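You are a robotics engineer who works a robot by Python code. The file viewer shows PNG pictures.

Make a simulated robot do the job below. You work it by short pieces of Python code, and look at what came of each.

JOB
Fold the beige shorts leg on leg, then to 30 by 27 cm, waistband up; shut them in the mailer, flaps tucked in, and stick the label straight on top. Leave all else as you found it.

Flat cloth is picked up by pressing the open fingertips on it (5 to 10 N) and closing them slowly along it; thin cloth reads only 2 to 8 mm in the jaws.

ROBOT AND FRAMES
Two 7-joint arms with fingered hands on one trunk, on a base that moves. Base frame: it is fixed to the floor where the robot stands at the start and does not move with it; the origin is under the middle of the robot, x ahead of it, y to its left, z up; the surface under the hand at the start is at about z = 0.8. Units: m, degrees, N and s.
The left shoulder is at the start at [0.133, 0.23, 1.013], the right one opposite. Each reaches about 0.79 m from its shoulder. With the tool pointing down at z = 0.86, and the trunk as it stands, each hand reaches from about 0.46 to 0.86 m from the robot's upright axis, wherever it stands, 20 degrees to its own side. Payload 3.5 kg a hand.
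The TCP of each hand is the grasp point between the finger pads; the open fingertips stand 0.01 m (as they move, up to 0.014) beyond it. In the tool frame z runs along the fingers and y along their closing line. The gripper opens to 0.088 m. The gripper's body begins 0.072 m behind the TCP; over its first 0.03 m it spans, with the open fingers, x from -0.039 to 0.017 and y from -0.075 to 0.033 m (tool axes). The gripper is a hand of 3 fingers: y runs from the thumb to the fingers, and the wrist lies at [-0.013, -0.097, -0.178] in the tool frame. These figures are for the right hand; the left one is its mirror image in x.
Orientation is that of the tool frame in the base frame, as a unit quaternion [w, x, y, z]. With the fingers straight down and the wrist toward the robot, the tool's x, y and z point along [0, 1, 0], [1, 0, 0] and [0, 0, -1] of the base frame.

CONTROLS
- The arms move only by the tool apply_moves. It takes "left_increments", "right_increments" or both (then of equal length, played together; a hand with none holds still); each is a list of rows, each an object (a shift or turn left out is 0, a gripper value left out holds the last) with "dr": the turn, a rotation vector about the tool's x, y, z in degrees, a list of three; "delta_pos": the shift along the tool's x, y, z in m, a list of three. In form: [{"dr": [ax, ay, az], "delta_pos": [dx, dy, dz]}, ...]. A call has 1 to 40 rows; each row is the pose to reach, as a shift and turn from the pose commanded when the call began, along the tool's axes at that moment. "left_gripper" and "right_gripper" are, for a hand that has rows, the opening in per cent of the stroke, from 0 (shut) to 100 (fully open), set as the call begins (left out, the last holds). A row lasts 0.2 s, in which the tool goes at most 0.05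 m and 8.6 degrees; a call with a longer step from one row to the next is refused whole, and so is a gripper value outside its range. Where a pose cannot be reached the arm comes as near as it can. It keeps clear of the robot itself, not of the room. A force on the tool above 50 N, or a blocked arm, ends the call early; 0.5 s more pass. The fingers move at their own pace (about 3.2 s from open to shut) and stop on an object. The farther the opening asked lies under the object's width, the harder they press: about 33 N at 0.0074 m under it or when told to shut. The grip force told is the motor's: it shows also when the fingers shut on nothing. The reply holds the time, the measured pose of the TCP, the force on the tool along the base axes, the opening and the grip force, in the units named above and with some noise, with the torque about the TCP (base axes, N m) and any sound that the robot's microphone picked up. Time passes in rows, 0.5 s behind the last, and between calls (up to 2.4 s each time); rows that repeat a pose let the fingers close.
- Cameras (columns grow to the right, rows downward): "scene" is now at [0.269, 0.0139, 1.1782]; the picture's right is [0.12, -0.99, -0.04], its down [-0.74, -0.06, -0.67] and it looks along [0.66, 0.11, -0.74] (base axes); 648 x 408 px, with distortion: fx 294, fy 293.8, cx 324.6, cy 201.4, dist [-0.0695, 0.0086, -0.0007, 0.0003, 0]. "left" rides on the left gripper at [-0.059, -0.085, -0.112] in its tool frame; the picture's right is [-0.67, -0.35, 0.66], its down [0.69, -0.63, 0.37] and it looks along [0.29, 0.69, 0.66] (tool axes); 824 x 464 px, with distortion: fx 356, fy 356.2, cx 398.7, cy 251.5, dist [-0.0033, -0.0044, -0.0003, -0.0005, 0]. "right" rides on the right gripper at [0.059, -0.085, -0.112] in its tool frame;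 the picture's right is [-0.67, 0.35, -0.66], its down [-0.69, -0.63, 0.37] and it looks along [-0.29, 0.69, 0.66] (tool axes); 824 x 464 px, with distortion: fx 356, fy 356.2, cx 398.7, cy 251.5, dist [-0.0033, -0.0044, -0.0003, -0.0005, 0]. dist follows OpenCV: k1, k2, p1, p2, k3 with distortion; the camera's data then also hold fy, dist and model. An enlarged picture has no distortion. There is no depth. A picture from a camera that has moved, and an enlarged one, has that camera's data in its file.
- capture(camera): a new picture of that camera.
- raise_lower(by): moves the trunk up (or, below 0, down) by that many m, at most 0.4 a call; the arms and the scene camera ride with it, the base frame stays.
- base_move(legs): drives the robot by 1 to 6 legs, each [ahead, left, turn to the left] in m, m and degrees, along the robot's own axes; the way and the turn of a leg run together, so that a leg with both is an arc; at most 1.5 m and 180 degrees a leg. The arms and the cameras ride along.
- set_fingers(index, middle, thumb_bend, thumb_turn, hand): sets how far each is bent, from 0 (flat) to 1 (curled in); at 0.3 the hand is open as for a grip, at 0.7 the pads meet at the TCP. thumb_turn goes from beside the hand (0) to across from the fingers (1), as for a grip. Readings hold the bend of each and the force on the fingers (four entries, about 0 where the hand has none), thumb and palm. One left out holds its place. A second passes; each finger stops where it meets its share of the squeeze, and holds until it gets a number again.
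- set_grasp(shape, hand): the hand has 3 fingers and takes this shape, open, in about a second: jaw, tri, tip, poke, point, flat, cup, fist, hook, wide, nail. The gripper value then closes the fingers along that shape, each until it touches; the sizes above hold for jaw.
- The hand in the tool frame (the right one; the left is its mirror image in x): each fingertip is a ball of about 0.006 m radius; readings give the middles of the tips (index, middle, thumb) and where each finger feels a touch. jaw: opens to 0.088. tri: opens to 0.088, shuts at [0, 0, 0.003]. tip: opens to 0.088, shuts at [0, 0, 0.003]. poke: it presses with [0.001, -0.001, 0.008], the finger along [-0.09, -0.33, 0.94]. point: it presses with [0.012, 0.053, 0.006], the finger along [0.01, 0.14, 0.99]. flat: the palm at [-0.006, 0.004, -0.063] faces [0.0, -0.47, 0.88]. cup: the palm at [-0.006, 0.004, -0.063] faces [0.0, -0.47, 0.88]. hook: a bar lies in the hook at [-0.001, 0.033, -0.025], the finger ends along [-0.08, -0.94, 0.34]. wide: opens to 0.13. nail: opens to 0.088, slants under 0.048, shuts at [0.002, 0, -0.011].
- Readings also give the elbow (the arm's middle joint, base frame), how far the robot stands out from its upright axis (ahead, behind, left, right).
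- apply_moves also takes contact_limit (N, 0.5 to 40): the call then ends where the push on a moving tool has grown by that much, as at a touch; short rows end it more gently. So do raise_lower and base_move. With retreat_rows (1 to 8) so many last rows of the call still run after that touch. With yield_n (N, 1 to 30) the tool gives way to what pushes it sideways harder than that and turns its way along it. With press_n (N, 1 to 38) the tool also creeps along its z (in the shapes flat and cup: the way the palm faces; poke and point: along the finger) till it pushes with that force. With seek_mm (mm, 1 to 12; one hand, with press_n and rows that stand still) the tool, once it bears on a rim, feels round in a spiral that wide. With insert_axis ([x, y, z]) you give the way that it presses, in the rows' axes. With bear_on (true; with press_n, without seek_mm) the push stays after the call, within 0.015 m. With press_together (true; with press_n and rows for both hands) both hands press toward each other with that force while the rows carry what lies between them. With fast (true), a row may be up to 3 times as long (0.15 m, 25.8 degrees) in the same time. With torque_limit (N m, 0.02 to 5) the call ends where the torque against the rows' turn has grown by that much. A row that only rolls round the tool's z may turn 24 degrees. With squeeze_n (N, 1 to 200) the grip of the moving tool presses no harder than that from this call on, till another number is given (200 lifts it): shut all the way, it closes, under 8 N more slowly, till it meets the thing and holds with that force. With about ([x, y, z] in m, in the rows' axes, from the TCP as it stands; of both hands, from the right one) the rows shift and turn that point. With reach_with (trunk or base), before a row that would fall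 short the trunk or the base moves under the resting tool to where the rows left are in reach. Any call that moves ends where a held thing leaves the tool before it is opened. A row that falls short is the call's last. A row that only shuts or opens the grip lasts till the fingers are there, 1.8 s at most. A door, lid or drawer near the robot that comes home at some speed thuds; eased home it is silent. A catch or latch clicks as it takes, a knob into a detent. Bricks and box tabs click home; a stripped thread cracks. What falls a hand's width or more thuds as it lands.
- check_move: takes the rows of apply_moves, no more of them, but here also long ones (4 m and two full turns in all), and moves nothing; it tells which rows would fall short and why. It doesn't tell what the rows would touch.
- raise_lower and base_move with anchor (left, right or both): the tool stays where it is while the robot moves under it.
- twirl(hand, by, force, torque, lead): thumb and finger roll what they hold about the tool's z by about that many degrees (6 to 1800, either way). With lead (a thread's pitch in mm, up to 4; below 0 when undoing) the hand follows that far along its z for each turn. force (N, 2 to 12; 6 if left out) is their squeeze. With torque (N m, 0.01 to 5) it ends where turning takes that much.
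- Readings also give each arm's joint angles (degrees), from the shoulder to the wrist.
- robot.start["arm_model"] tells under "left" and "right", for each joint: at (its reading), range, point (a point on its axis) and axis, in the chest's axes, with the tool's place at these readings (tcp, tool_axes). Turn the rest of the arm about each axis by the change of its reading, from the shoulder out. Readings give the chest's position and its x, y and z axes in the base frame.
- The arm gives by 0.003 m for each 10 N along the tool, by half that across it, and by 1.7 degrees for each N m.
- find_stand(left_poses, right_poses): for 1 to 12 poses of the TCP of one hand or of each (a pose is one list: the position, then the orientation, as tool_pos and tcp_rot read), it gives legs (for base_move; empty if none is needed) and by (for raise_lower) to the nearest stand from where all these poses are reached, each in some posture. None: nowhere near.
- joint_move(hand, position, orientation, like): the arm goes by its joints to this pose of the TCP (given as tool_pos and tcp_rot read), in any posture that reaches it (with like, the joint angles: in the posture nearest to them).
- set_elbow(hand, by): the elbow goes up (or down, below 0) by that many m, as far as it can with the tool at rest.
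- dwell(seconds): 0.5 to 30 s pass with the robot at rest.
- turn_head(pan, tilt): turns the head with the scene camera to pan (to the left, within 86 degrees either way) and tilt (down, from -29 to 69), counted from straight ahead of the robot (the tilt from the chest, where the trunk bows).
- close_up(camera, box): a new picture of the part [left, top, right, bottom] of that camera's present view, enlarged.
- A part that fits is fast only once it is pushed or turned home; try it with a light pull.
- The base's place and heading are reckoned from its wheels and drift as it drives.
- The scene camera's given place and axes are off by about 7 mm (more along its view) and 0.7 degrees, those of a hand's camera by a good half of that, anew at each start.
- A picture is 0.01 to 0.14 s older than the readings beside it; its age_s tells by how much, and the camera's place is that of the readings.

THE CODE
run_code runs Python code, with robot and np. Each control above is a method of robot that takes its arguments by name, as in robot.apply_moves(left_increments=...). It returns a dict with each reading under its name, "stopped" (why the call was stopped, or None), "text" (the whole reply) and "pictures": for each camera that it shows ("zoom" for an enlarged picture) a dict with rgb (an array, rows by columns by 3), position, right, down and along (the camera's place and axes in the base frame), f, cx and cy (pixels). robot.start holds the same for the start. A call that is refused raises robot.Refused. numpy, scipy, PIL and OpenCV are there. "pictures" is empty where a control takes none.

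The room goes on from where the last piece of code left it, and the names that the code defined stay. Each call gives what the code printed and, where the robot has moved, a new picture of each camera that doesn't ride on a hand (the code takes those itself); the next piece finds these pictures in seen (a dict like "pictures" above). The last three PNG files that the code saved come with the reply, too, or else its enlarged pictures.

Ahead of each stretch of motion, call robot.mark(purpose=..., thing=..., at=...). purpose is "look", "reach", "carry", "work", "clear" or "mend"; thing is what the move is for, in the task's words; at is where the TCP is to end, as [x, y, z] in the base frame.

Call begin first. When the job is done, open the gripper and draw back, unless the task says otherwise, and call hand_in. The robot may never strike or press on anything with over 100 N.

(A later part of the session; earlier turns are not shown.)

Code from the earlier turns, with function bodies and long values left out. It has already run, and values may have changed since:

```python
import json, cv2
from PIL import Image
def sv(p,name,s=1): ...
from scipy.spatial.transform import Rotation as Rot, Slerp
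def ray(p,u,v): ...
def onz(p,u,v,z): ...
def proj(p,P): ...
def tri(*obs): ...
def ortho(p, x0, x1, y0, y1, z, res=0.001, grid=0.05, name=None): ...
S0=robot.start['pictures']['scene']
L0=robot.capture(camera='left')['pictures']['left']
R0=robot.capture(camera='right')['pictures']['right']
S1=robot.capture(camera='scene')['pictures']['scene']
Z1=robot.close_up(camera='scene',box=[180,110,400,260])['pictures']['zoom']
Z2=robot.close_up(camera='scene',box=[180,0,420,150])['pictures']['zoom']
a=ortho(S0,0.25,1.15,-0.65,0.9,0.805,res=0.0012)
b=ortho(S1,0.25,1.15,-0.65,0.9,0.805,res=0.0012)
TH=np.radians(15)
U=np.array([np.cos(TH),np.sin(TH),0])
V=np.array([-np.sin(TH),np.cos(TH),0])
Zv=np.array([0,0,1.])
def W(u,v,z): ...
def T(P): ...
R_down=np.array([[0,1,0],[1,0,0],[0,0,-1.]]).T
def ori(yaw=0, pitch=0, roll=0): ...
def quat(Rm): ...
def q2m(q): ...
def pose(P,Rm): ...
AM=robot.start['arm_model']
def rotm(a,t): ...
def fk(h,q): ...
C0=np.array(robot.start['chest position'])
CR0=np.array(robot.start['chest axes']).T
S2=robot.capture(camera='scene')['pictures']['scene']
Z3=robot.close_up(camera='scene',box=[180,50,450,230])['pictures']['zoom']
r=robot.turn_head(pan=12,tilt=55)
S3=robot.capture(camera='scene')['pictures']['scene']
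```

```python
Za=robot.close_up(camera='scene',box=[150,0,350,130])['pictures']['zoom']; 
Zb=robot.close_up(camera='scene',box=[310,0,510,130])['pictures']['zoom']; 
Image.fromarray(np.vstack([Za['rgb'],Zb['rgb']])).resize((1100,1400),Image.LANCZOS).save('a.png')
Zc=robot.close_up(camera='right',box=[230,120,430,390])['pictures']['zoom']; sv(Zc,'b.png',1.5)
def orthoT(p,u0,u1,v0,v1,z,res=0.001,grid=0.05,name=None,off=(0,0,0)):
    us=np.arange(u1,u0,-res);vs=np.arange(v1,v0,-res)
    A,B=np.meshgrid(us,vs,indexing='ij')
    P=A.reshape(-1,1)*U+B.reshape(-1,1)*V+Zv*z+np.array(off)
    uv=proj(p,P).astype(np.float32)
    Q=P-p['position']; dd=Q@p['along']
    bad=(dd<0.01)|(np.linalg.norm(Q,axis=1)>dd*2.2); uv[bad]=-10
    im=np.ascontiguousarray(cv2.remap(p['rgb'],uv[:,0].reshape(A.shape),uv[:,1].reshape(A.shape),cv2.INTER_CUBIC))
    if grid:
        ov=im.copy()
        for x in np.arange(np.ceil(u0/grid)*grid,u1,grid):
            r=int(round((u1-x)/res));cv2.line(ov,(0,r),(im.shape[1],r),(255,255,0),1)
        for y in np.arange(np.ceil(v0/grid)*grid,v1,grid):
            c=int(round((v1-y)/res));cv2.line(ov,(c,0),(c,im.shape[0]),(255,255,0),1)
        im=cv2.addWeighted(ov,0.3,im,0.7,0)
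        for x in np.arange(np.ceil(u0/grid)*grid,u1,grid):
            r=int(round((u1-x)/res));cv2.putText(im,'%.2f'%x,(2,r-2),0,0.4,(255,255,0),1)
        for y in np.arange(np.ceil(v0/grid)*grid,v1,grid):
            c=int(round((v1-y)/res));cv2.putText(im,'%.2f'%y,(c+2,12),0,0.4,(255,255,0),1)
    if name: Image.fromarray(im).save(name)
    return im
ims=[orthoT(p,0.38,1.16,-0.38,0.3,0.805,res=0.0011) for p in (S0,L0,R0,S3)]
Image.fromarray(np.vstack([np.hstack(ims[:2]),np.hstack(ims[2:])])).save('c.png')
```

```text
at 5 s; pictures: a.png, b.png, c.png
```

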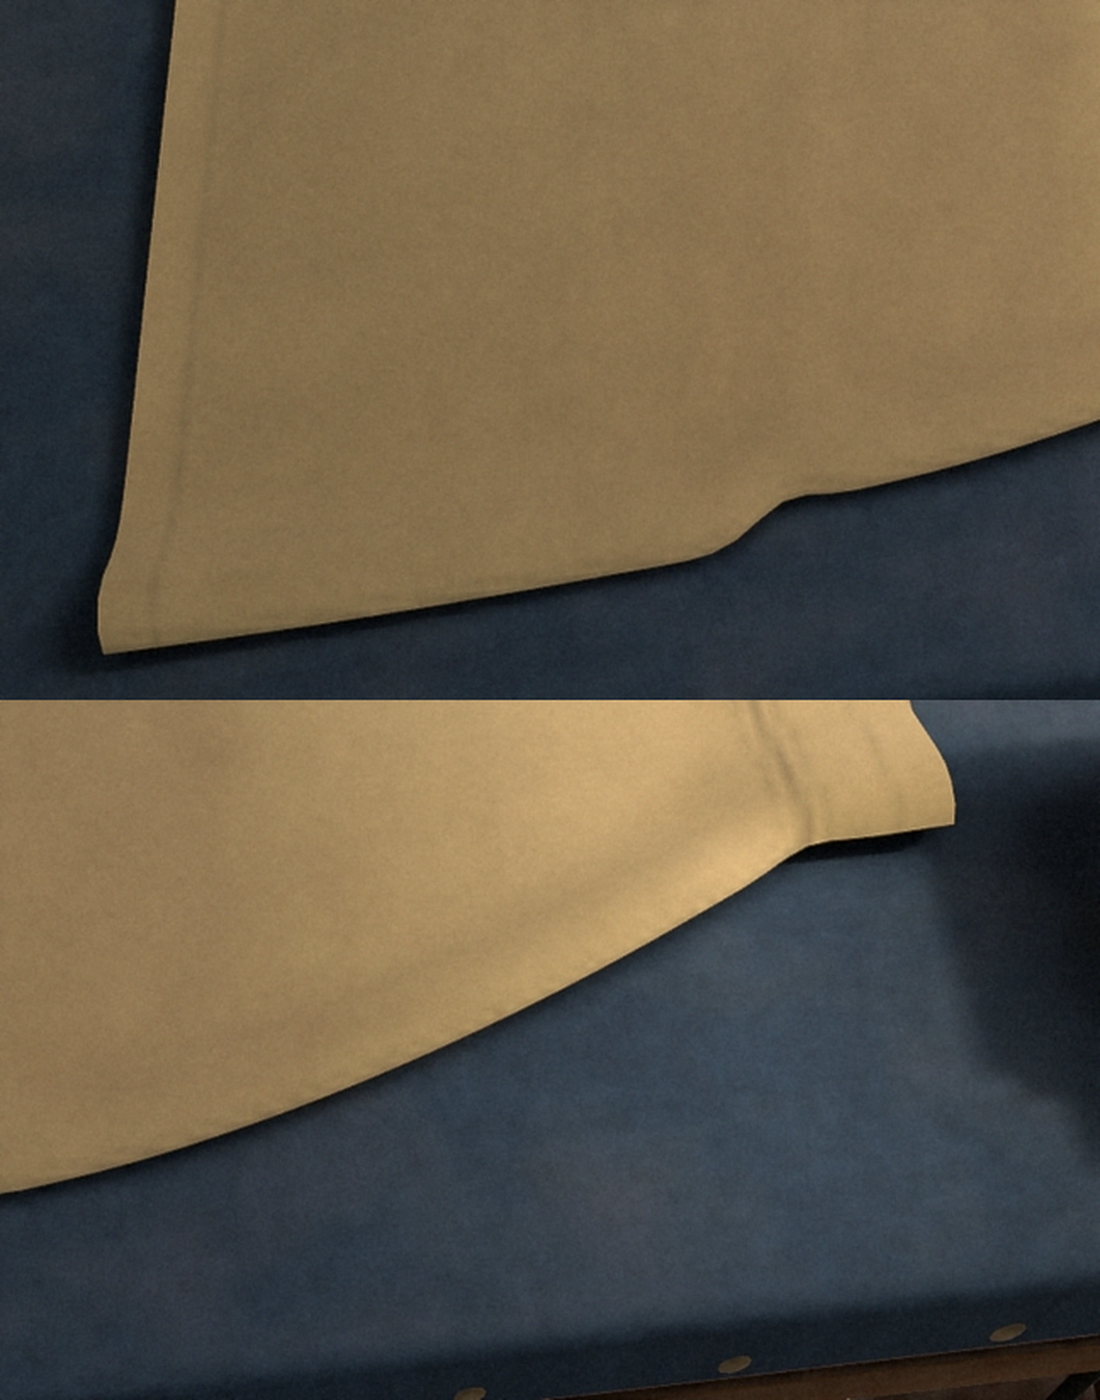

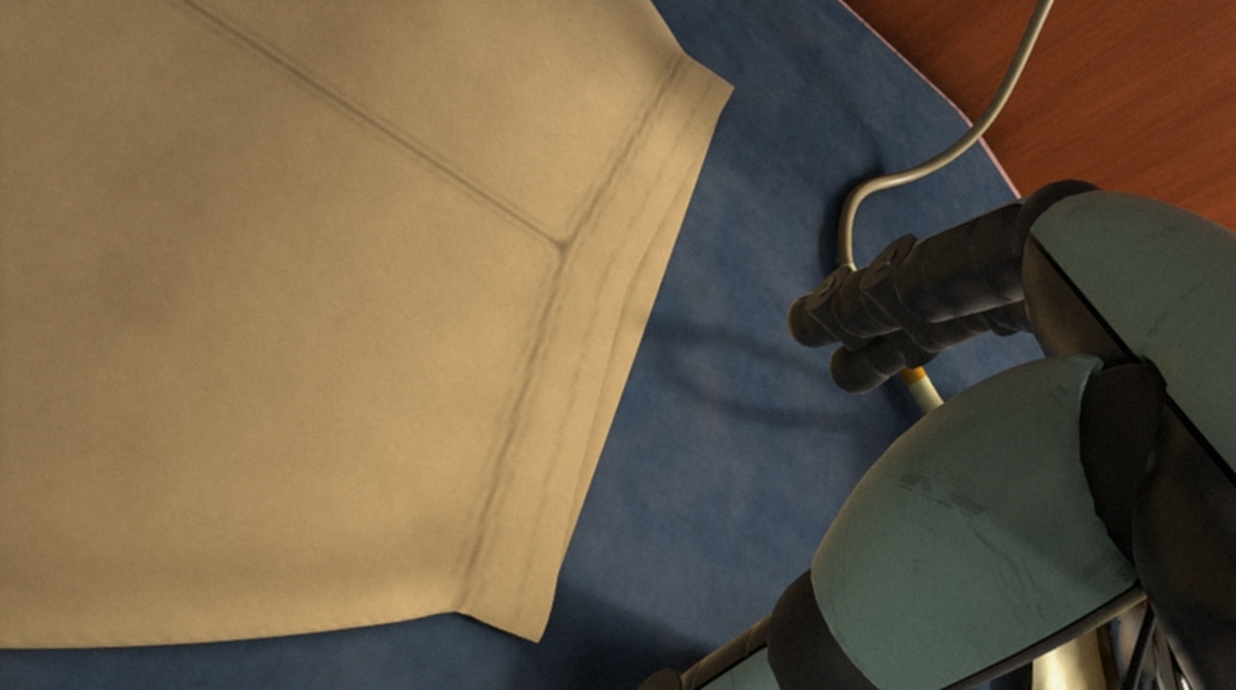

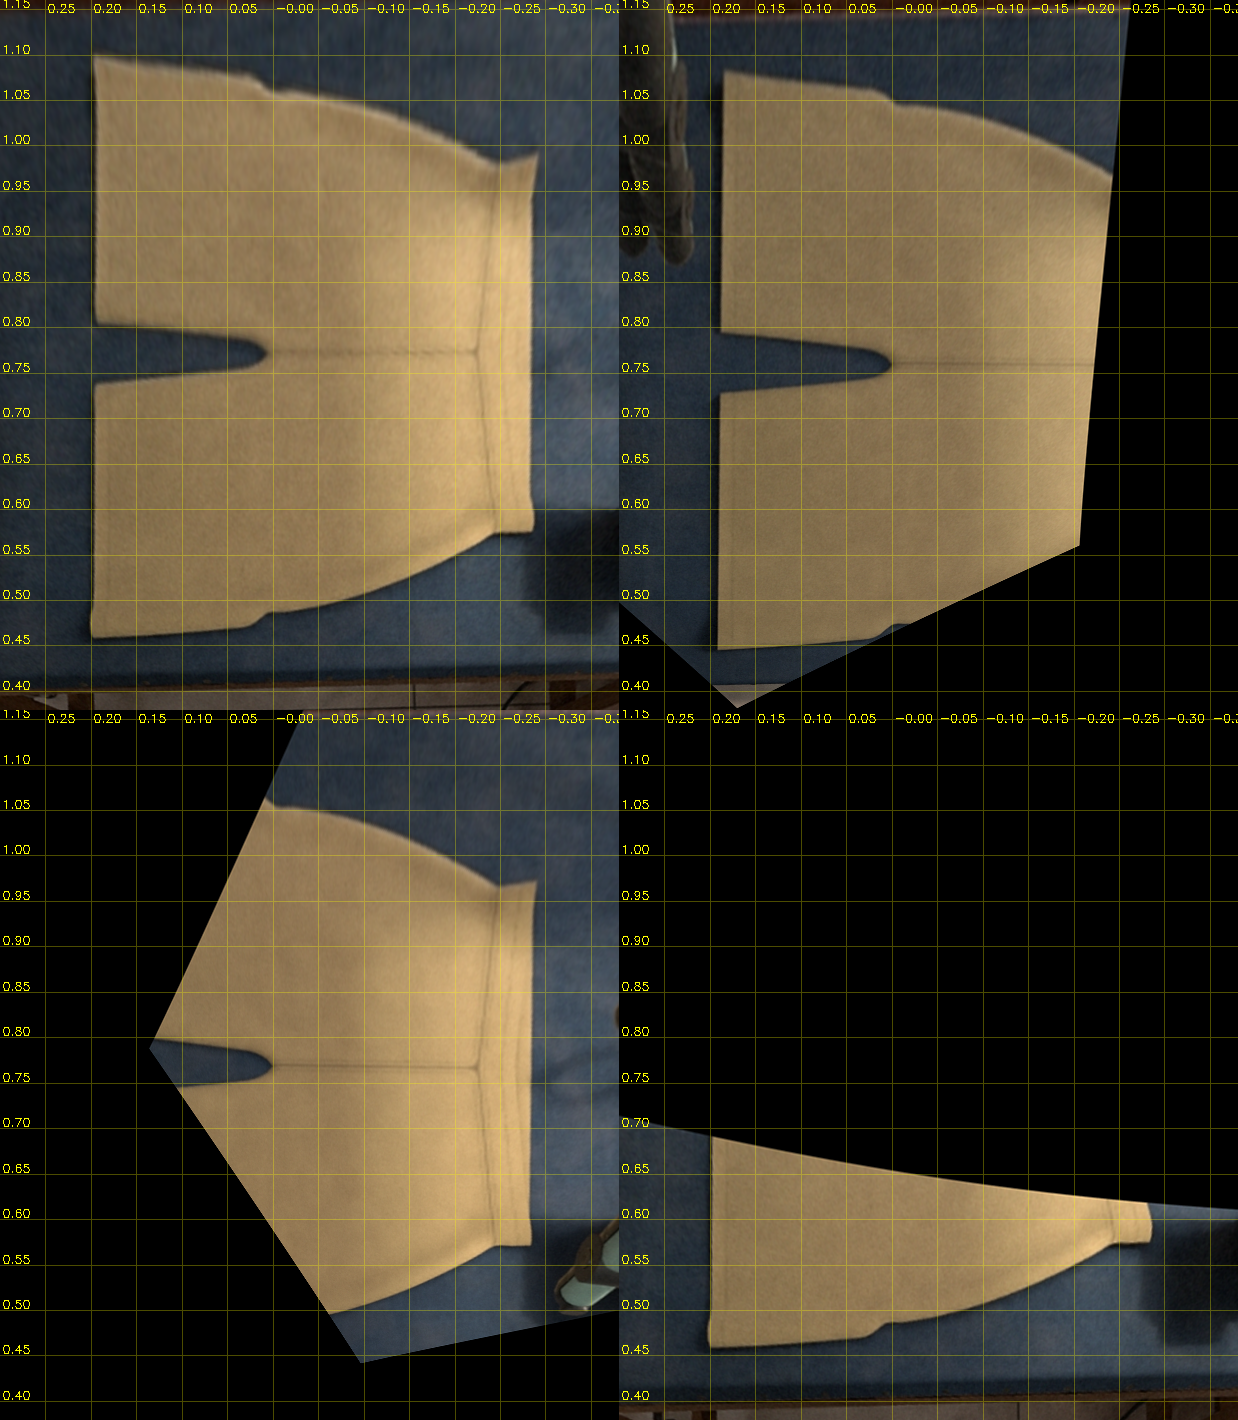

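```python
ST=dict(robot.start)
def upd(r):
    for k,v in r.items():
        if k not in('pictures','text','stopped'): ST[k]=v
    return r
upd(r)
CMD={h:(np.array(ST[h+'_tool_pos']),q2m(ST[h+'_tcp_rot'])) for h in('left','right')}
def rows_for(h,poses):
    p0,R0_=CMD[h]
    return [dict(delta_pos=[float(x) for x in R0_.T@(np.array(p)-p0)],dr=[float(x) for x in np.degrees(Rot.from_matrix(R0_.T@Rm).as_rotvec())]) for p,Rm in poses]
for x in (0.80,0.82,0.84,0.87,0.90,0.93):
    c=robot.check_move(left_increments=rows_for('left',[([x,0.23,0.81],ori(-15))]));print(x,c['text'])
robot.mark(purpose='look',thing='shorts',at=[0.4376,0.3517,1.0932])
r=upd(robot.turn_head(pan=0,tilt=38))
S4=robot.capture(camera='scene')['pictures']['scene'];sv(S4,'s4.png',2)
print({k:v for k,v in S4.items() if k!='rgb'})
```

```text
0.8 every row is in reach
left fingertips at the last pose, as now bent (base frame): [[0.848, 0.225, 0.81], [0.849, 0.239, 0.809], [0.749, 0.23, 0.811]]
0.82 every row is in reach
left fingertips at the last pose, as now bent (base frame): [[0.868, 0.225, 0.81], [0.869, 0.239, 0.809], [0.769, 0.23, 0.811]]
0.84 left hand would fall short: row 1 (row 1: the arm is stretched; short by 0.019 m and 0.0 degrees; the last pose is in reach with the trunk moved by -0.05 m; with reach_with the robot looks for a place from which the rows are in reach)
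left fingertips at the last pose, as now bent (base frame): [[0.888, 0.225, 0.81], [0.889, 0.239, 0.809], [0.789, 0.23, 0.811]]
0.87 left hand would fall short: row 1 (row 1: the arm is stretched; short by 0.056 m and 0.0 degrees; no clear posture reaches the last pose from here; it does with the base 0.1 m ahead and 0.0 to the left; with reach_with the robot looks for a place from which the rows are in reach)
left fingertips at the last pose, as now bent (base frame): [[0.918, 0.225, 0.81], [0.919, 0.239, 0.809], [0.819, 0.23, 0.811]]
0.9 left hand would fall short: row 1 (row 1: the arm is stretched; short by 0.093 m and 0.0 degrees; no clear posture reaches the last pose from here; it does with the base 0.2 m ahead and 0.0 to the left; with reach_with the robot looks for a place from which the rows are in reach)
left fingertips at the last pose, as now bent (base frame): [[0.948, 0.225, 0.81], [0.949, 0.239, 0.809], [0.849, 0.23, 0.811]]
0.93 left hand would fall short: row 1 (row 1: the arm is stretched; short by 0.128 m and 0.0 degrees; no clear posture reaches the last pose from here; it does with the base 0.2 m ahead and 0.0 to the left; with reach_with the robot looks for a place from which the rows are in reach)
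left fingertips at the last pose, as now bent (base frame): [[0.978, 0.225, 0.81], [0.979, 0.239, 0.809], [0.879, 0.23, 0.811]]
{'position': array([0.2585, 0.0011, 1.1641]), 'right': array([-0.0011, -1.    ,  0.0015]), 'down': array([-0.8499,  0.0002, -0.527 ]), 'along': array([ 0.527 , -0.0019, -0.8499]), 'f': 294.0, 'cx': 324.6, 'cy': 201.4, 'fy': 293.8, 'dist': array([-0.0695,  0.0086, -0.0007,  0.0003,  0.    ]), 'model': 'radial', 'age_s': 0.089}
at 6 s; pictures: scene, s4.png
```

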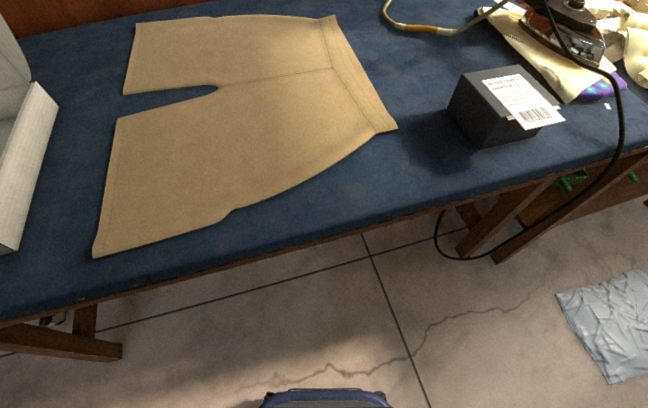

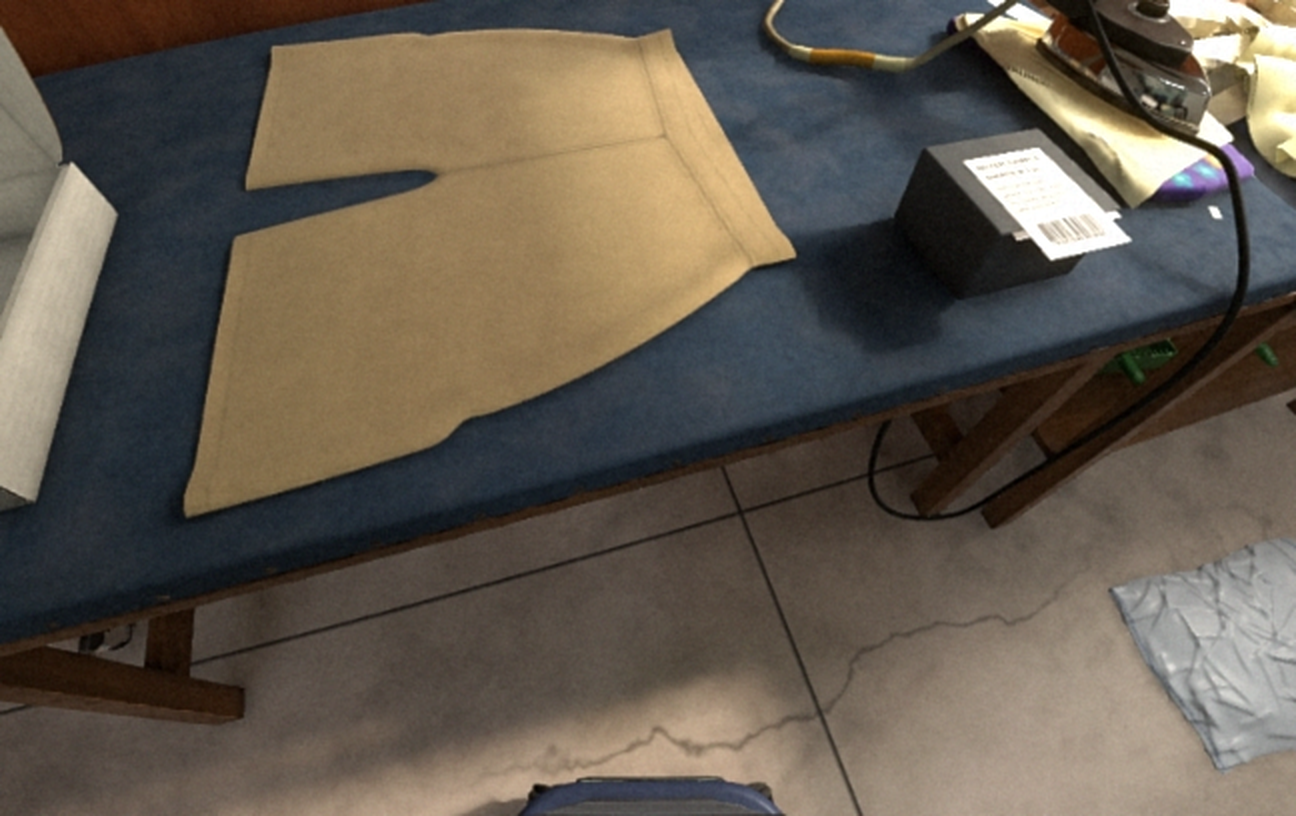

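```python
Zd=robot.close_up(camera='scene',box=[240,370,410,408])['pictures']['zoom']; sv(Zd,'a.png',2)
Image.fromarray(S3['rgb'][260:340,230:460]).resize((1380,480),Image.LANCZOS).save('b.png')
for z in (0.2,0.3,0.4,0.5,0.6,0.7,0.8,0.9):
    print(z,onz(S3,340,284,z),onz(S3,220,360,z),onz(S3,470,357,z),'|',onz(S4,326,400,z),onz(S4,326,390,z))
```

```text
0.2 [0.2201 0.0339 0.2   ] [-0.0786  0.3514  0.2   ] [ 0.0854 -0.3786  0.2   ] | [ 0.2052 -0.0041  0.2   ] [ 0.2299 -0.0042  0.2   ]
0.3 [0.2215 0.0322 0.3   ] [-0.0456  0.3161  0.3   ] [ 0.101  -0.3368  0.3   ] | [ 0.2107 -0.0035  0.3   ] [ 0.2329 -0.0036  0.3   ]
0.4 [0.2229 0.0304 0.4   ] [-0.0127  0.2808  0.4   ] [ 0.1166 -0.295   0.4   ] | [ 0.2163 -0.003   0.4   ] [ 0.2358 -0.0031  0.4   ]
0.5 [0.2243 0.0286 0.5   ] [0.0203 0.2455 0.5   ] [ 0.1323 -0.2531  0.5   ] | [ 0.2218 -0.0025  0.5   ] [ 0.2388 -0.0025  0.5   ]
0.6 [0.2257 0.0269 0.6   ] [0.0532 0.2101 0.6   ] [ 0.1479 -0.2113  0.6   ] | [ 0.2273 -0.0019  0.6   ] [ 0.2418 -0.002   0.6   ]
0.7 [0.2271 0.0251 0.7   ] [0.0862 0.1748 0.7   ] [ 0.1635 -0.1695  0.7   ] | [ 0.2328 -0.0014  0.7   ] [ 0.2447 -0.0014  0.7   ]
0.8 [0.2285 0.0233 0.8   ] [0.1191 0.1395 0.8   ] [ 0.1792 -0.1277  0.8   ] | [ 0.2384 -0.0009  0.8   ] [ 0.2477 -0.0009  0.8   ]
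0.9 [0.2299 0.0216 0.9   ] [0.1521 0.1042 0.9   ] [ 0.1948 -0.0858  0.9   ] | [ 0.2439 -0.0003  0.9   ] [ 0.2507 -0.0003  0.9   ]
at 6 s; pictures: a.png, b.png
```

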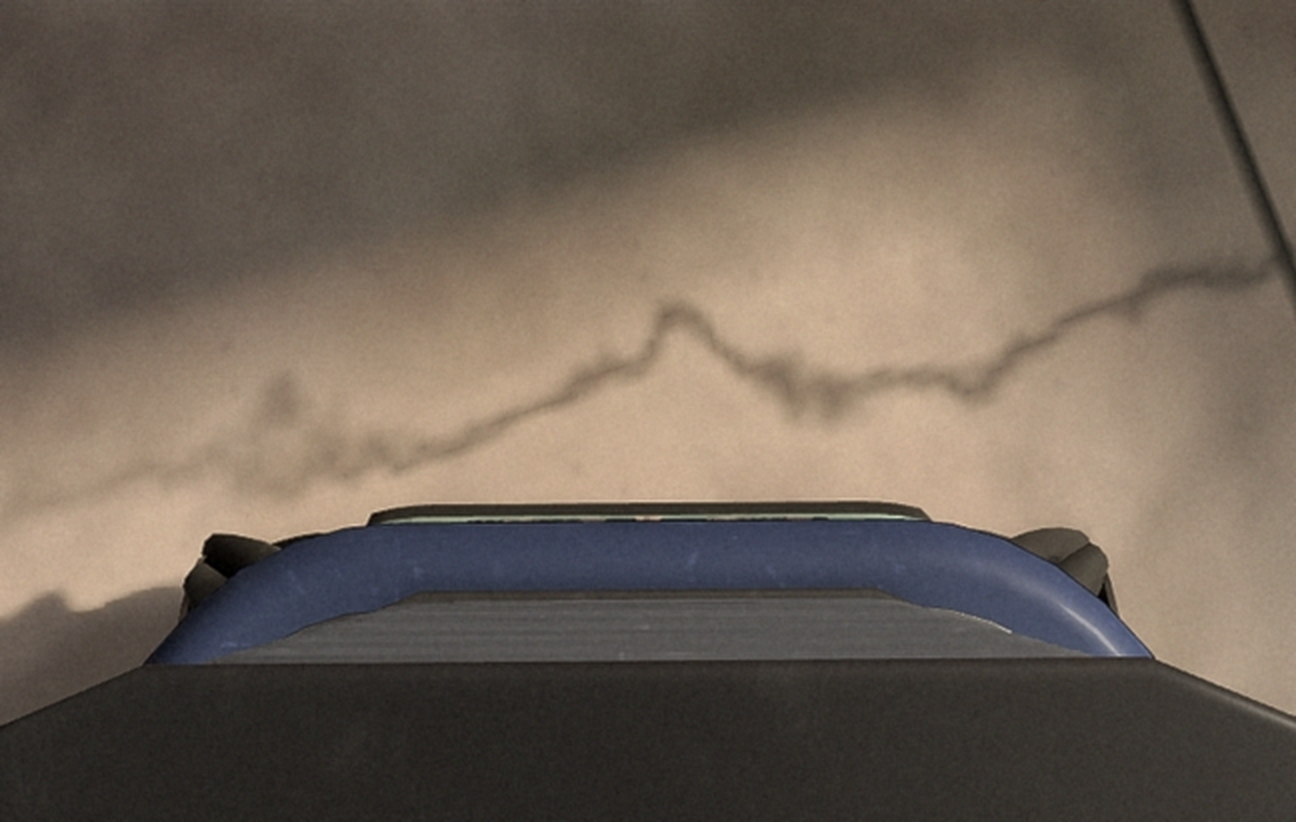

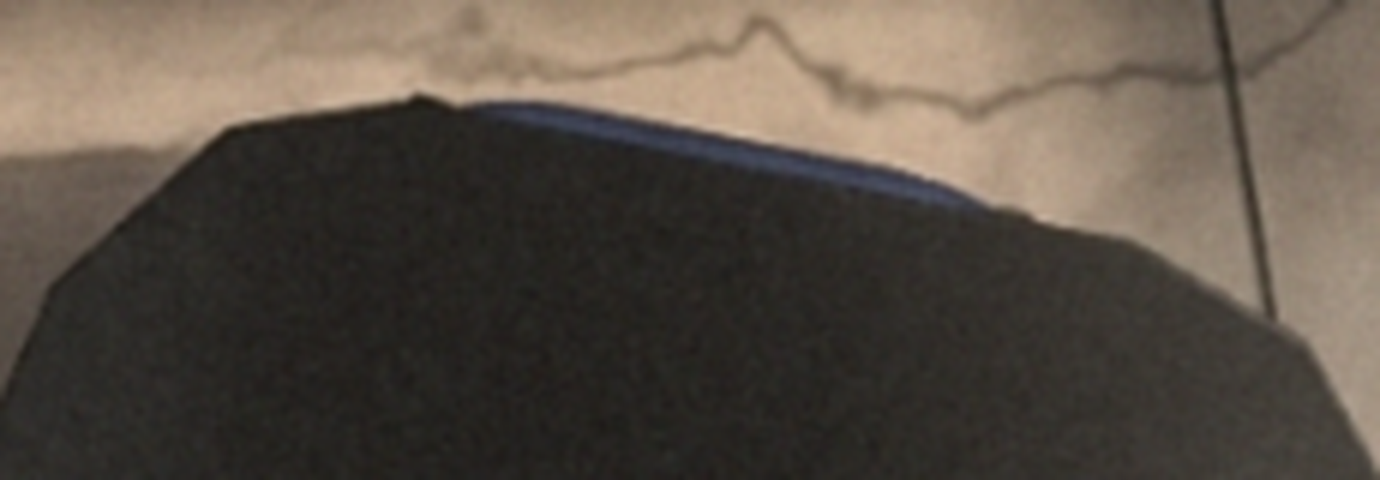

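```python
for z in (0.3,0.5,0.7,0.8,0.9,1.0,1.05,1.1):
    print(z,onz(S3,230+720/6,260+160/6,z),onz(S3,230+1130/6,260+243/6,z),onz(S3,230+230/6,260+130/6,z),'|',onz(Zd,325,330,z),onz(Zd,580,329,z),onz(Zd,72,332,z),'| grey',onz(Zd,325,296,z))
```

```text
0.3 [0.2198 0.0037 0.3   ] [ 0.2189 -0.1851  0.3   ] [0.1874 0.2327 0.3   ] | [ 0.1936 -0.0016  0.3   ] [ 0.1939 -0.168   0.3   ] [0.1927 0.1631 0.3   ] | grey [ 0.2118 -0.0017  0.3   ]
0.5 [0.223  0.0069 0.5   ] [ 0.2223 -0.1373  0.5   ] [0.1982 0.1818 0.5   ] | [ 0.2086 -0.001   0.5   ] [ 0.2089 -0.1288  0.5   ] [0.208  0.1256 0.5   ] | grey [ 0.2226 -0.001   0.5   ]
0.7 [0.2262 0.0101 0.7   ] [ 0.2257 -0.0895  0.7   ] [0.2091 0.1309 0.7   ] | [ 0.2236 -0.0004  0.7   ] [ 0.2238 -0.0897  0.7   ] [0.2232 0.0881 0.7   ] | grey [ 0.2334 -0.0004  0.7   ]
0.8 [0.2278 0.0117 0.8   ] [ 0.2274 -0.0656  0.8   ] [0.2145 0.1054 0.8   ] | [ 0.2312 -0.      0.8   ] [ 0.2313 -0.0701  0.8   ] [0.2308 0.0694 0.8   ] | grey [ 0.2388 -0.0001  0.8   ]
0.9 [0.2294 0.0133 0.9   ] [ 0.2291 -0.0417  0.9   ] [0.2199 0.0799 0.9   ] | [0.2387 0.0003 0.9   ] [ 0.2388 -0.0506  0.9   ] [0.2384 0.0506 0.9   ] | grey [0.2442 0.0003 0.9   ]
1.0 [0.231  0.0149 1.    ] [ 0.2308 -0.0178  1.    ] [0.2254 0.0545 1.    ] | [0.2462 0.0006 1.    ] [ 0.2462 -0.031   1.    ] [0.246  0.0319 1.    ] | grey [0.2496 0.0006 1.    ]
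1.05 [0.2318 0.0157 1.05  ] [ 0.2317 -0.0058  1.05  ] [0.2281 0.0417 1.05  ] | [0.2499 0.0007 1.05  ] [ 0.25   -0.0212  1.05  ] [0.2498 0.0225 1.05  ] | grey [0.2523 0.0007 1.05  ]
1.1 [0.2326 0.0165 1.1   ] [0.2325 0.0061 1.1   ] [0.2308 0.029  1.1   ] | [0.2537 0.0009 1.1   ] [ 0.2537 -0.0114  1.1   ] [0.2536 0.0131 1.1   ] | grey [0.255  0.0009 1.1   ]
at 6 s; pictures: none, as the robot has not moved
```

```python
from scipy.interpolate import CubicSpline, PchipInterpolator
def meas(h): return np.array(ST[h+'_tool_pos']),q2m(ST[h+'_tcp_rot'])
def sync():
    for h in('left','right'): CMD[h]=meas(h)
def angd(A,B): return np.degrees(np.linalg.norm(Rot.from_matrix(A.T@B).as_rotvec()))
def brief(r=None,hs=('left','right')):
    if r is not None and r.get('stopped'): print('STOPPED',r['stopped'])
    for h in hs:
        print(h,'T',T(ST[h+'_tool_pos']),'F',T(ST[h+'_ft_force']).round(1),'open',ST[h+'_opening'],'grip',ST[h+'_grasp_force'],'ff',ST[h+'_finger forces'],'q',ST[h+'_joint angles'])
    print('t',ST['t'],'base',ST['robot x, y, heading'],'chest',ST['chest position'],ST['trunk travel left (down, up)'])
    if r is not None:
        known=tuple(k+':' for k in ST)
        ex=[l for l in r['text'].split('\n') if not l.startswith(known)]
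        if ex: print('EXTRA',ex)
        for k in r:
            if 'sound' in k or 'heard' in k: print(k,r[k])
def play(left=None,right=None,lg=None,rg=None,quiet=False,**kw):
    a={}
    if left is not None: a['left_increments']=rows_for('left',left)
    if right is not None: a['right_increments']=rows_for('right',right)
    if lg is not None: a['left_gripper']=lg
    if rg is not None: a['right_gripper']=rg
    r=upd(robot.apply_moves(**a,**kw))
    for h,ps in(('left',left),('right',right)):
        p,Rm=meas(h)
        tp,tR=(np.array(ps[-1][0],float),ps[-1][1]) if ps is not None else CMD[h]
        CMD[h]=(tp if np.linalg.norm(tp-p)<0.002 and not r['stopped'] and 'press_n' not in kw else p, tR if angd(tR,Rm)<1.2 else Rm)
    if not quiet: brief(r)
    return r
def chk(left=None,right=None):
    a={}
    if left is not None: a['left_increments']=rows_for('left',left)
    if right is not None: a['right_increments']=rows_for('right',right)
    t=robot.check_move(**a)['text']
    t='\n'.join(l for l in t.split('\n') if 'fingertips at' not in l);print(t);return t
def dense(h,wps,start=None,N=400):
    p0,R0_=start or CMD[h]
    Ps=[np.array(p0,float)]+[np.array(w[0],float) for w in wps];Rs=[R0_]+[w[1] for w in wps]
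    d=[max(np.linalg.norm(Ps[i+1]-Ps[i])/0.05,angd(Rs[i],Rs[i+1])/8.6,1e-3) for i in range(len(wps))]
    return Ps,Rs,np.concatenate([[0],np.cumsum(d)])
def ease(n,a=0.25):
    t=np.linspace(0,1,2001);v=np.minimum(np.minimum((t+0.02)/a,1),(1.02-t)/a);s=np.cumsum(v);s=(s-s[0])/(s[-1]-s[0])
    return np.interp(np.arange(1,n+1)/n,t,s)
def path(h,wps,n,start=None,knots=None,a=0.25):
    Ps,Rs,s=dense(h,wps,start)
    if knots is not None: s=np.array(knots,float)
    s=s/s[-1]
    sp=PchipInterpolator(s,np.array([T(p) for p in Ps]));sl=Slerp(s,Rot.from_matrix(np.array(Rs)))
    e=np.clip(ease(n,a),0,1)
    return [(W(*sp(x)),sl(x).as_matrix()) for x in e]
def maxstep(h,ps,start=None):
    q=[start or CMD[h]]+list(ps)
    return round(max(np.linalg.norm(np.array(q[i+1][0])-q[i][0]) for i in range(len(ps))),4),round(max(angd(q[i][1],q[i+1][1]) for i in range(len(ps))),2)
def cap(c): return robot.capture(camera=c)['pictures'][c]
def zoom(c,box): return robot.close_up(camera=c,box=[int(b) for b in box])['pictures']['zoom']
robot.mark(purpose='reach',thing='beige shorts',at=[float(x) for x in W(1.03,0.15,0.81)])
r=upd(robot.raise_lower(by=-0.05));sync();brief(r);print(ST['chest axes'],ST['stands out'])
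S5=cap('scene');Ze=zoom('scene',[240,370,410,408]);sv(Ze,'a.png',2)
print({k:v for k,v in S5.items() if k!='rgb'})
```

```text
left T [0.511  0.2266 1.0454] F [-0.5  1.1  1.1] open 0.0876 grip 0.1 ff [0.0, 0.0, 0.0, 0.0, 0.0, 0.0] q [89.4, 122.4, -15.6, 114.3, 150.5, -111.7, 71.8]
right T [ 0.522  -0.1935  1.0336] F [0.6 0.5 1.7] open 0.0876 grip 0.0 ff [0.0, 0.0, 0.0, 0.0, 0.0, 0.1] q [158.0, 58.2, -88.3, 98.2, -115.8, 105.8, -140.7]
t 7.0 base [0.0027, 0.0019, 0.2] chest [0.1034, 0.0006, 0.9352] [-0.04, 0.414]
[[0.9001, -0.0004, -0.4356], [0.0001, 1.0, -0.0006], [0.4356, 0.0005, 0.9001]] [0.62, 0.25, 0.58, 0.39]
{'position': array([0.3005, 0.0005, 1.0836]), 'right': array([-0.0013, -1.    ,  0.0012]), 'down': array([-0.8976,  0.0007, -0.4408]), 'along': array([ 0.4408, -0.0016, -0.8976]), 'f': 294.0, 'cx': 324.6, 'cy': 201.4, 'fy': 293.8, 'dist': array([-0.0695,  0.0086, -0.0007,  0.0003,  0.    ]), 'model': 'radial', 'age_s': 0.077}
at 7 s; pictures: scene, a.png
```

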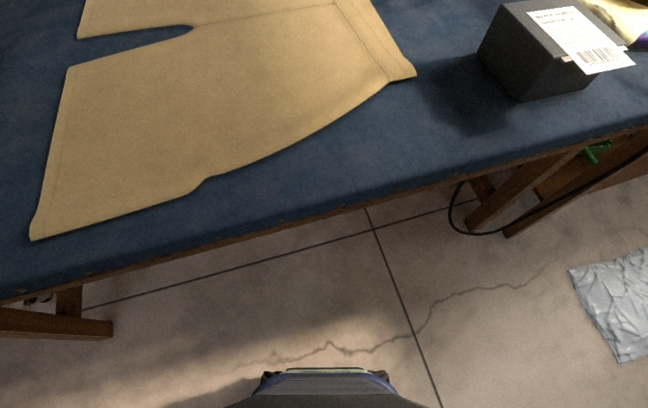

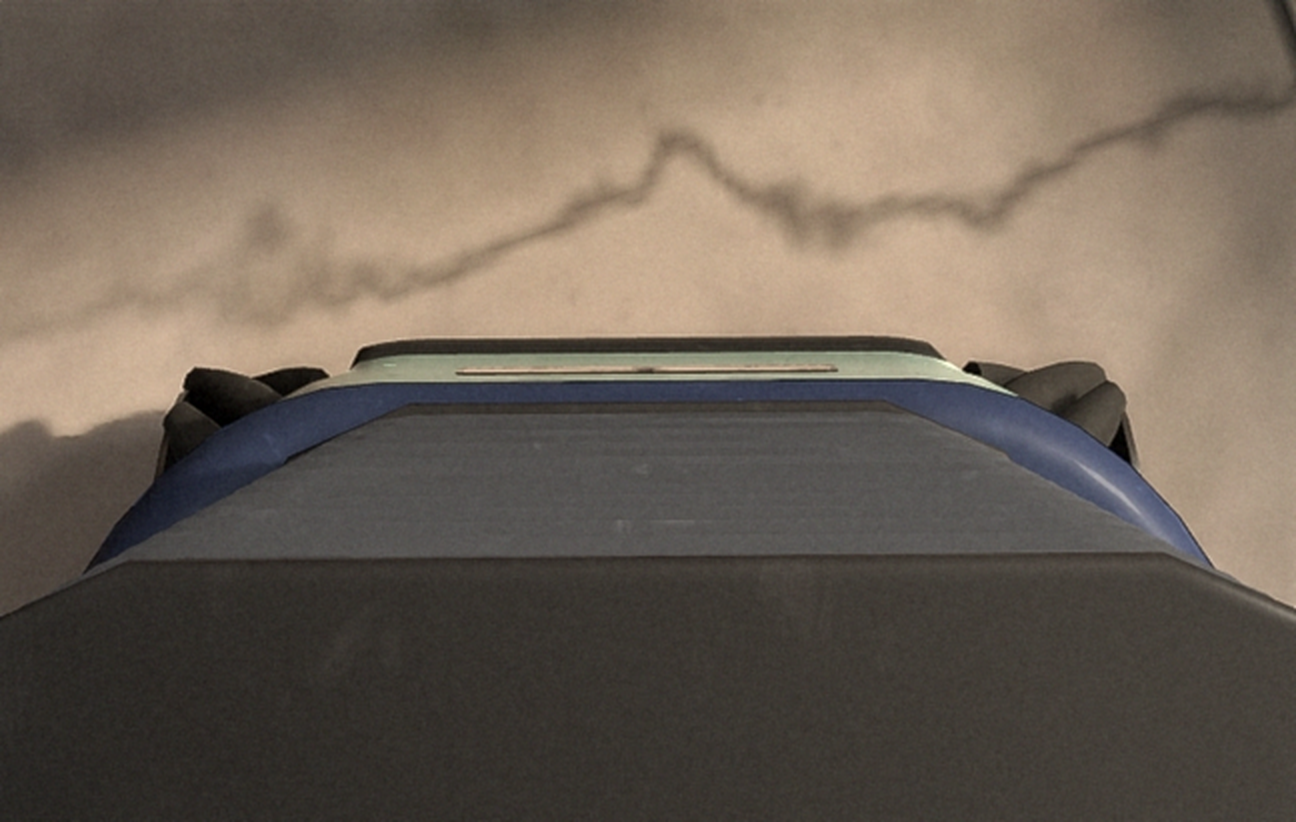

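```python
for z in (0.6,0.63,0.65,0.68,0.7,0.73):
    print(z,onz(Ze,64,280.5,z),onz(Ze,580,275.5,z))
for z in (0.70,0.72,0.74,0.76): print('before',z,onz(Zd,580,329,z),onz(Zd,72,332,z))
print(tri((S0,135.5,303),(S5,30,240.5),(S3,159,122)), tri((S0,440,196.5),(S5,416.5,75.5),(S3,490,22)))
Image.fromarray(np.vstack([orthoT(p,0.33,0.55,-0.35,0.3,0.80,res=0.0006,grid=0.02) for p in (S5,S3,S0)])).save('a.png')
```

```text
0.6 [0.2311 0.0972 0.6   ] [ 0.2324 -0.0968  0.6   ]
0.63 [0.2354 0.0912 0.63  ] [ 0.2366 -0.0908  0.63  ]
0.65 [0.2383 0.0872 0.65  ] [ 0.2395 -0.0867  0.65  ]
0.68 [0.2426 0.0812 0.68  ] [ 0.2437 -0.0807  0.68  ]
0.7 [0.2455 0.0772 0.7   ] [ 0.2465 -0.0767  0.7   ]
0.73 [0.2498 0.0712 0.73  ] [ 0.2507 -0.0706  0.73  ]
before 0.7 [ 0.2238 -0.0897  0.7   ] [0.2232 0.0881 0.7   ]
before 0.72 [ 0.2253 -0.0858  0.72  ] [0.2247 0.0844 0.72  ]
before 0.74 [ 0.2268 -0.0819  0.74  ] [0.2262 0.0806 0.74  ]
before 0.76 [ 0.2283 -0.078   0.76  ] [0.2277 0.0769 0.76  ]
(array([0.3889, 0.3042, 0.8124]), [0.0012, 0.0003, 0.001]) (array([ 0.6308, -0.1266,  0.8032]), [0.0001, 0.0005, 0.0006])
at 7 s; pictures: a.png
```

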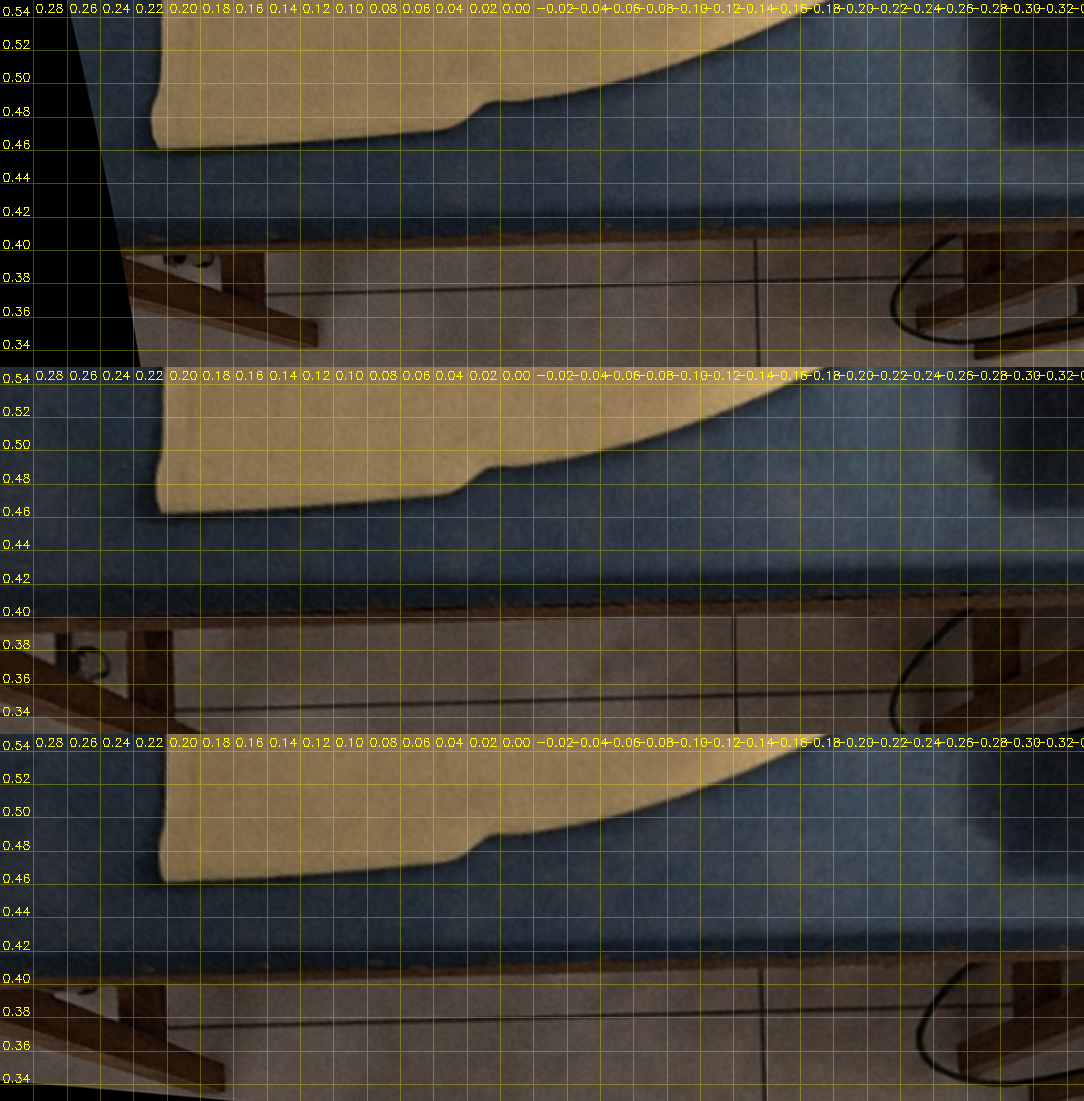

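```python
def base_pose():
    x,y,h=ST['robot x, y, heading'];t=T([x,y,0]);return np.array([t[0],t[1],h-15])
def leg_to(u,v,hrel,frm=None):
    # one straight leg without turn (hrel kept) or an arc; returns [ahead,left,turn]
    b=base_pose() if frm is None else frm
    d=np.array([u-b[0],v-b[1]]);a=np.radians(b[2]);c,s=np.cos(a),np.sin(a)
    l=np.array([c*d[0]+s*d[1],-s*d[0]+c*d[1]]);th=np.radians(hrel-b[2])
    if abs(th)>1e-3:
        M=np.array([[np.sin(th),-(1-np.cos(th))],[1-np.cos(th),np.sin(th)]])/th
        l=np.linalg.solve(M,l)
    return [float(l[0]),float(l[1]),float(np.degrees(th))]
lg=leg_to(0.175,-0.015,base_pose()[2]);print(lg)
r=upd(robot.base_move(legs=[lg]));sync();brief(r);print(base_pose())
r=upd(robot.turn_head(pan=13,tilt=20))
S6=cap('scene');L1=cap('left');R1=cap('right')
ims=[orthoT(p,0.40,1.16,-0.38,0.3,0.805,res=0.0014) for p in (S6,L1,R1)]
Image.fromarray(np.hstack(ims)).save('c.png')
```

```text
[0.17031916358645227, 0.028310093143967756, 0.0]
left T [0.6833 0.2096 1.0443] F [-2.   3.3  1.5] open 0.0876 grip 0.0 ff [0.0, 0.0, 0.0, 0.0, 0.0, 0.0] q [89.9, 122.4, -16.0, 114.5, 150.2, -111.3, 71.8]
right T [ 0.6949 -0.2105  1.0322] F [-0.3  0.3  0.5] open 0.0876 grip 0.0 ff [0.1, 0.0, 0.0, 0.1, 0.1, 0.0] q [157.9, 58.2, -88.3, 98.1, -115.8, 105.8, -140.8]
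t 9.1 base [0.1687, 0.0263, -0.3] chest [0.274, 0.029, 0.9348] [-0.04, 0.414]
[  0.1698  -0.0183 -15.3   ]
at 10 s; pictures: scene, c.png
```

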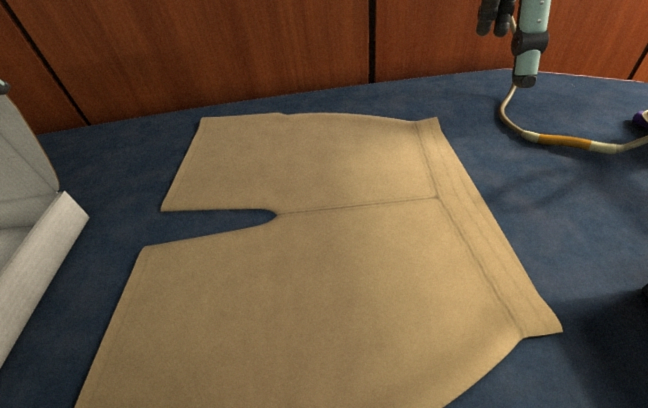

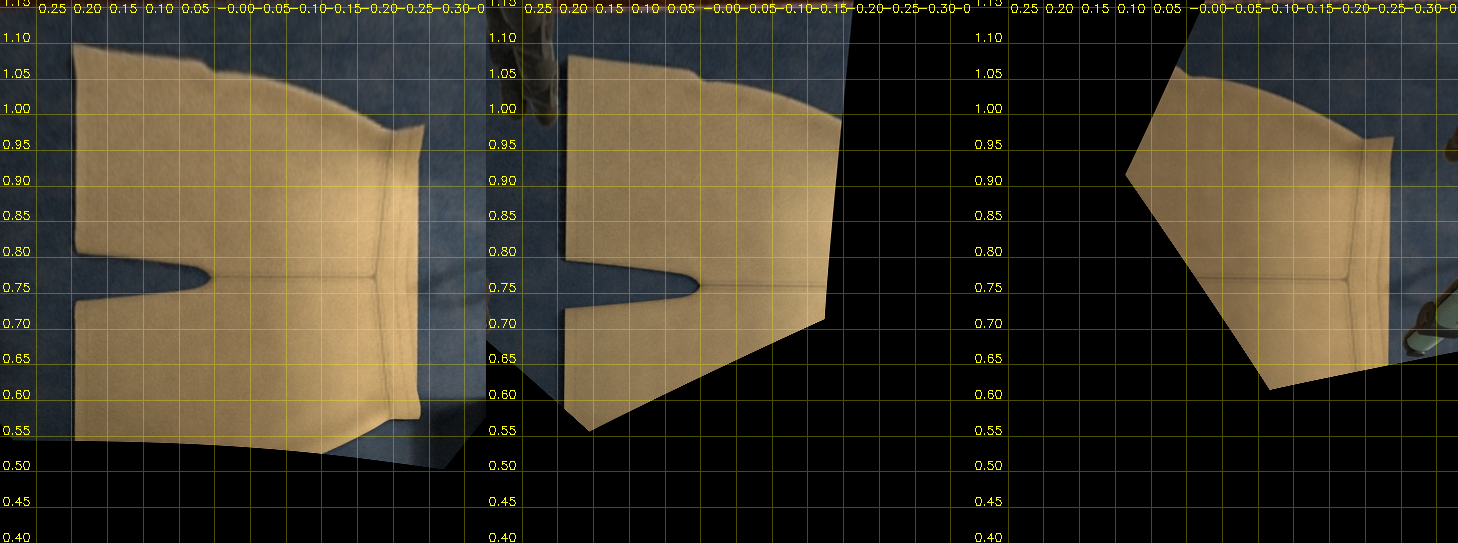

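```python
Lp=path('left',[(W(0.95,0.16,0.92),ori()),(W(1.032,0.15,0.842),ori())],14)
Rp=path('right',[(W(0.86,-0.225,0.92),ori()),(W(0.92,-0.228,0.842),ori())],14)
print(maxstep('left',Lp),maxstep('right',Rp))
t=chk(Lp+[(W(1.04,0.15,0.81),ori())],Rp+[(W(0.93,-0.228,0.81),ori())])
if 'every row' in t:
    robot.mark(purpose='reach',thing='beige shorts',at=[float(x) for x in Lp[-1][0]])
    r=play(Lp,Rp,lg=66,rg=66)
    print(ST['left_fingertips'],ST['right_fingertips'],ST['left_elbow'],ST['right_elbow'])
    L2=cap('left');R2=cap('right');S7=cap('scene')
    Image.fromarray(np.vstack([L2['rgb'],R2['rgb']])).save('a.png')
    Image.fromarray(np.vstack([np.hstack([orthoT(p,0.93,1.13,0.02,0.26,0.806,res=0.0004,grid=0.02) for p in (L2,S7)]),np.hstack([orthoT(p,0.83,1.03,-0.33,-0.09,0.806,res=0.0004,grid=0.02) for p in (R2,S7)])])).save('b.png')
```

```text
(np.float64(0.0381), np.float64(1.84)) (np.float64(0.0275), np.float64(2.03))
every row is in reach
left T [1.0313 0.1492 0.8435] F [1.  2.3 1. ] open 0.0597 grip 0.0 ff [0.0, 0.1, 0.0, 0.1, 0.0, 0.0] q [93.8, 53.8, -20.6, 55.2, 71.7, -100.5, 51.8]
right T [ 0.9194 -0.2291  0.843 ] F [-0.3  0.6  0.5] open 0.0597 grip 0.0 ff [0.0, 0.0, 0.0, 0.0, 0.0, 0.0] q [127.3, 33.4, -86.9, 51.3, -113.4, 70.5, -164.1]
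t 14.2 base [0.1685, 0.0263, -0.3] chest [0.276, 0.0289, 0.9348] [-0.04, 0.414]
[[-0.0048, 0.0351, 0.0042], [0.0093, 0.0346, 0.0027], [0.0003, -0.0352, 0.0035]] [[0.0051, 0.0351, 0.0042], [-0.0088, 0.0358, 0.0038], [-0.0003, -0.0345, 0.0028]] [0.594, 0.413, 0.906] [0.628, -0.203, 1.009]
at 14 s; pictures: scene, a.png, b.png
```

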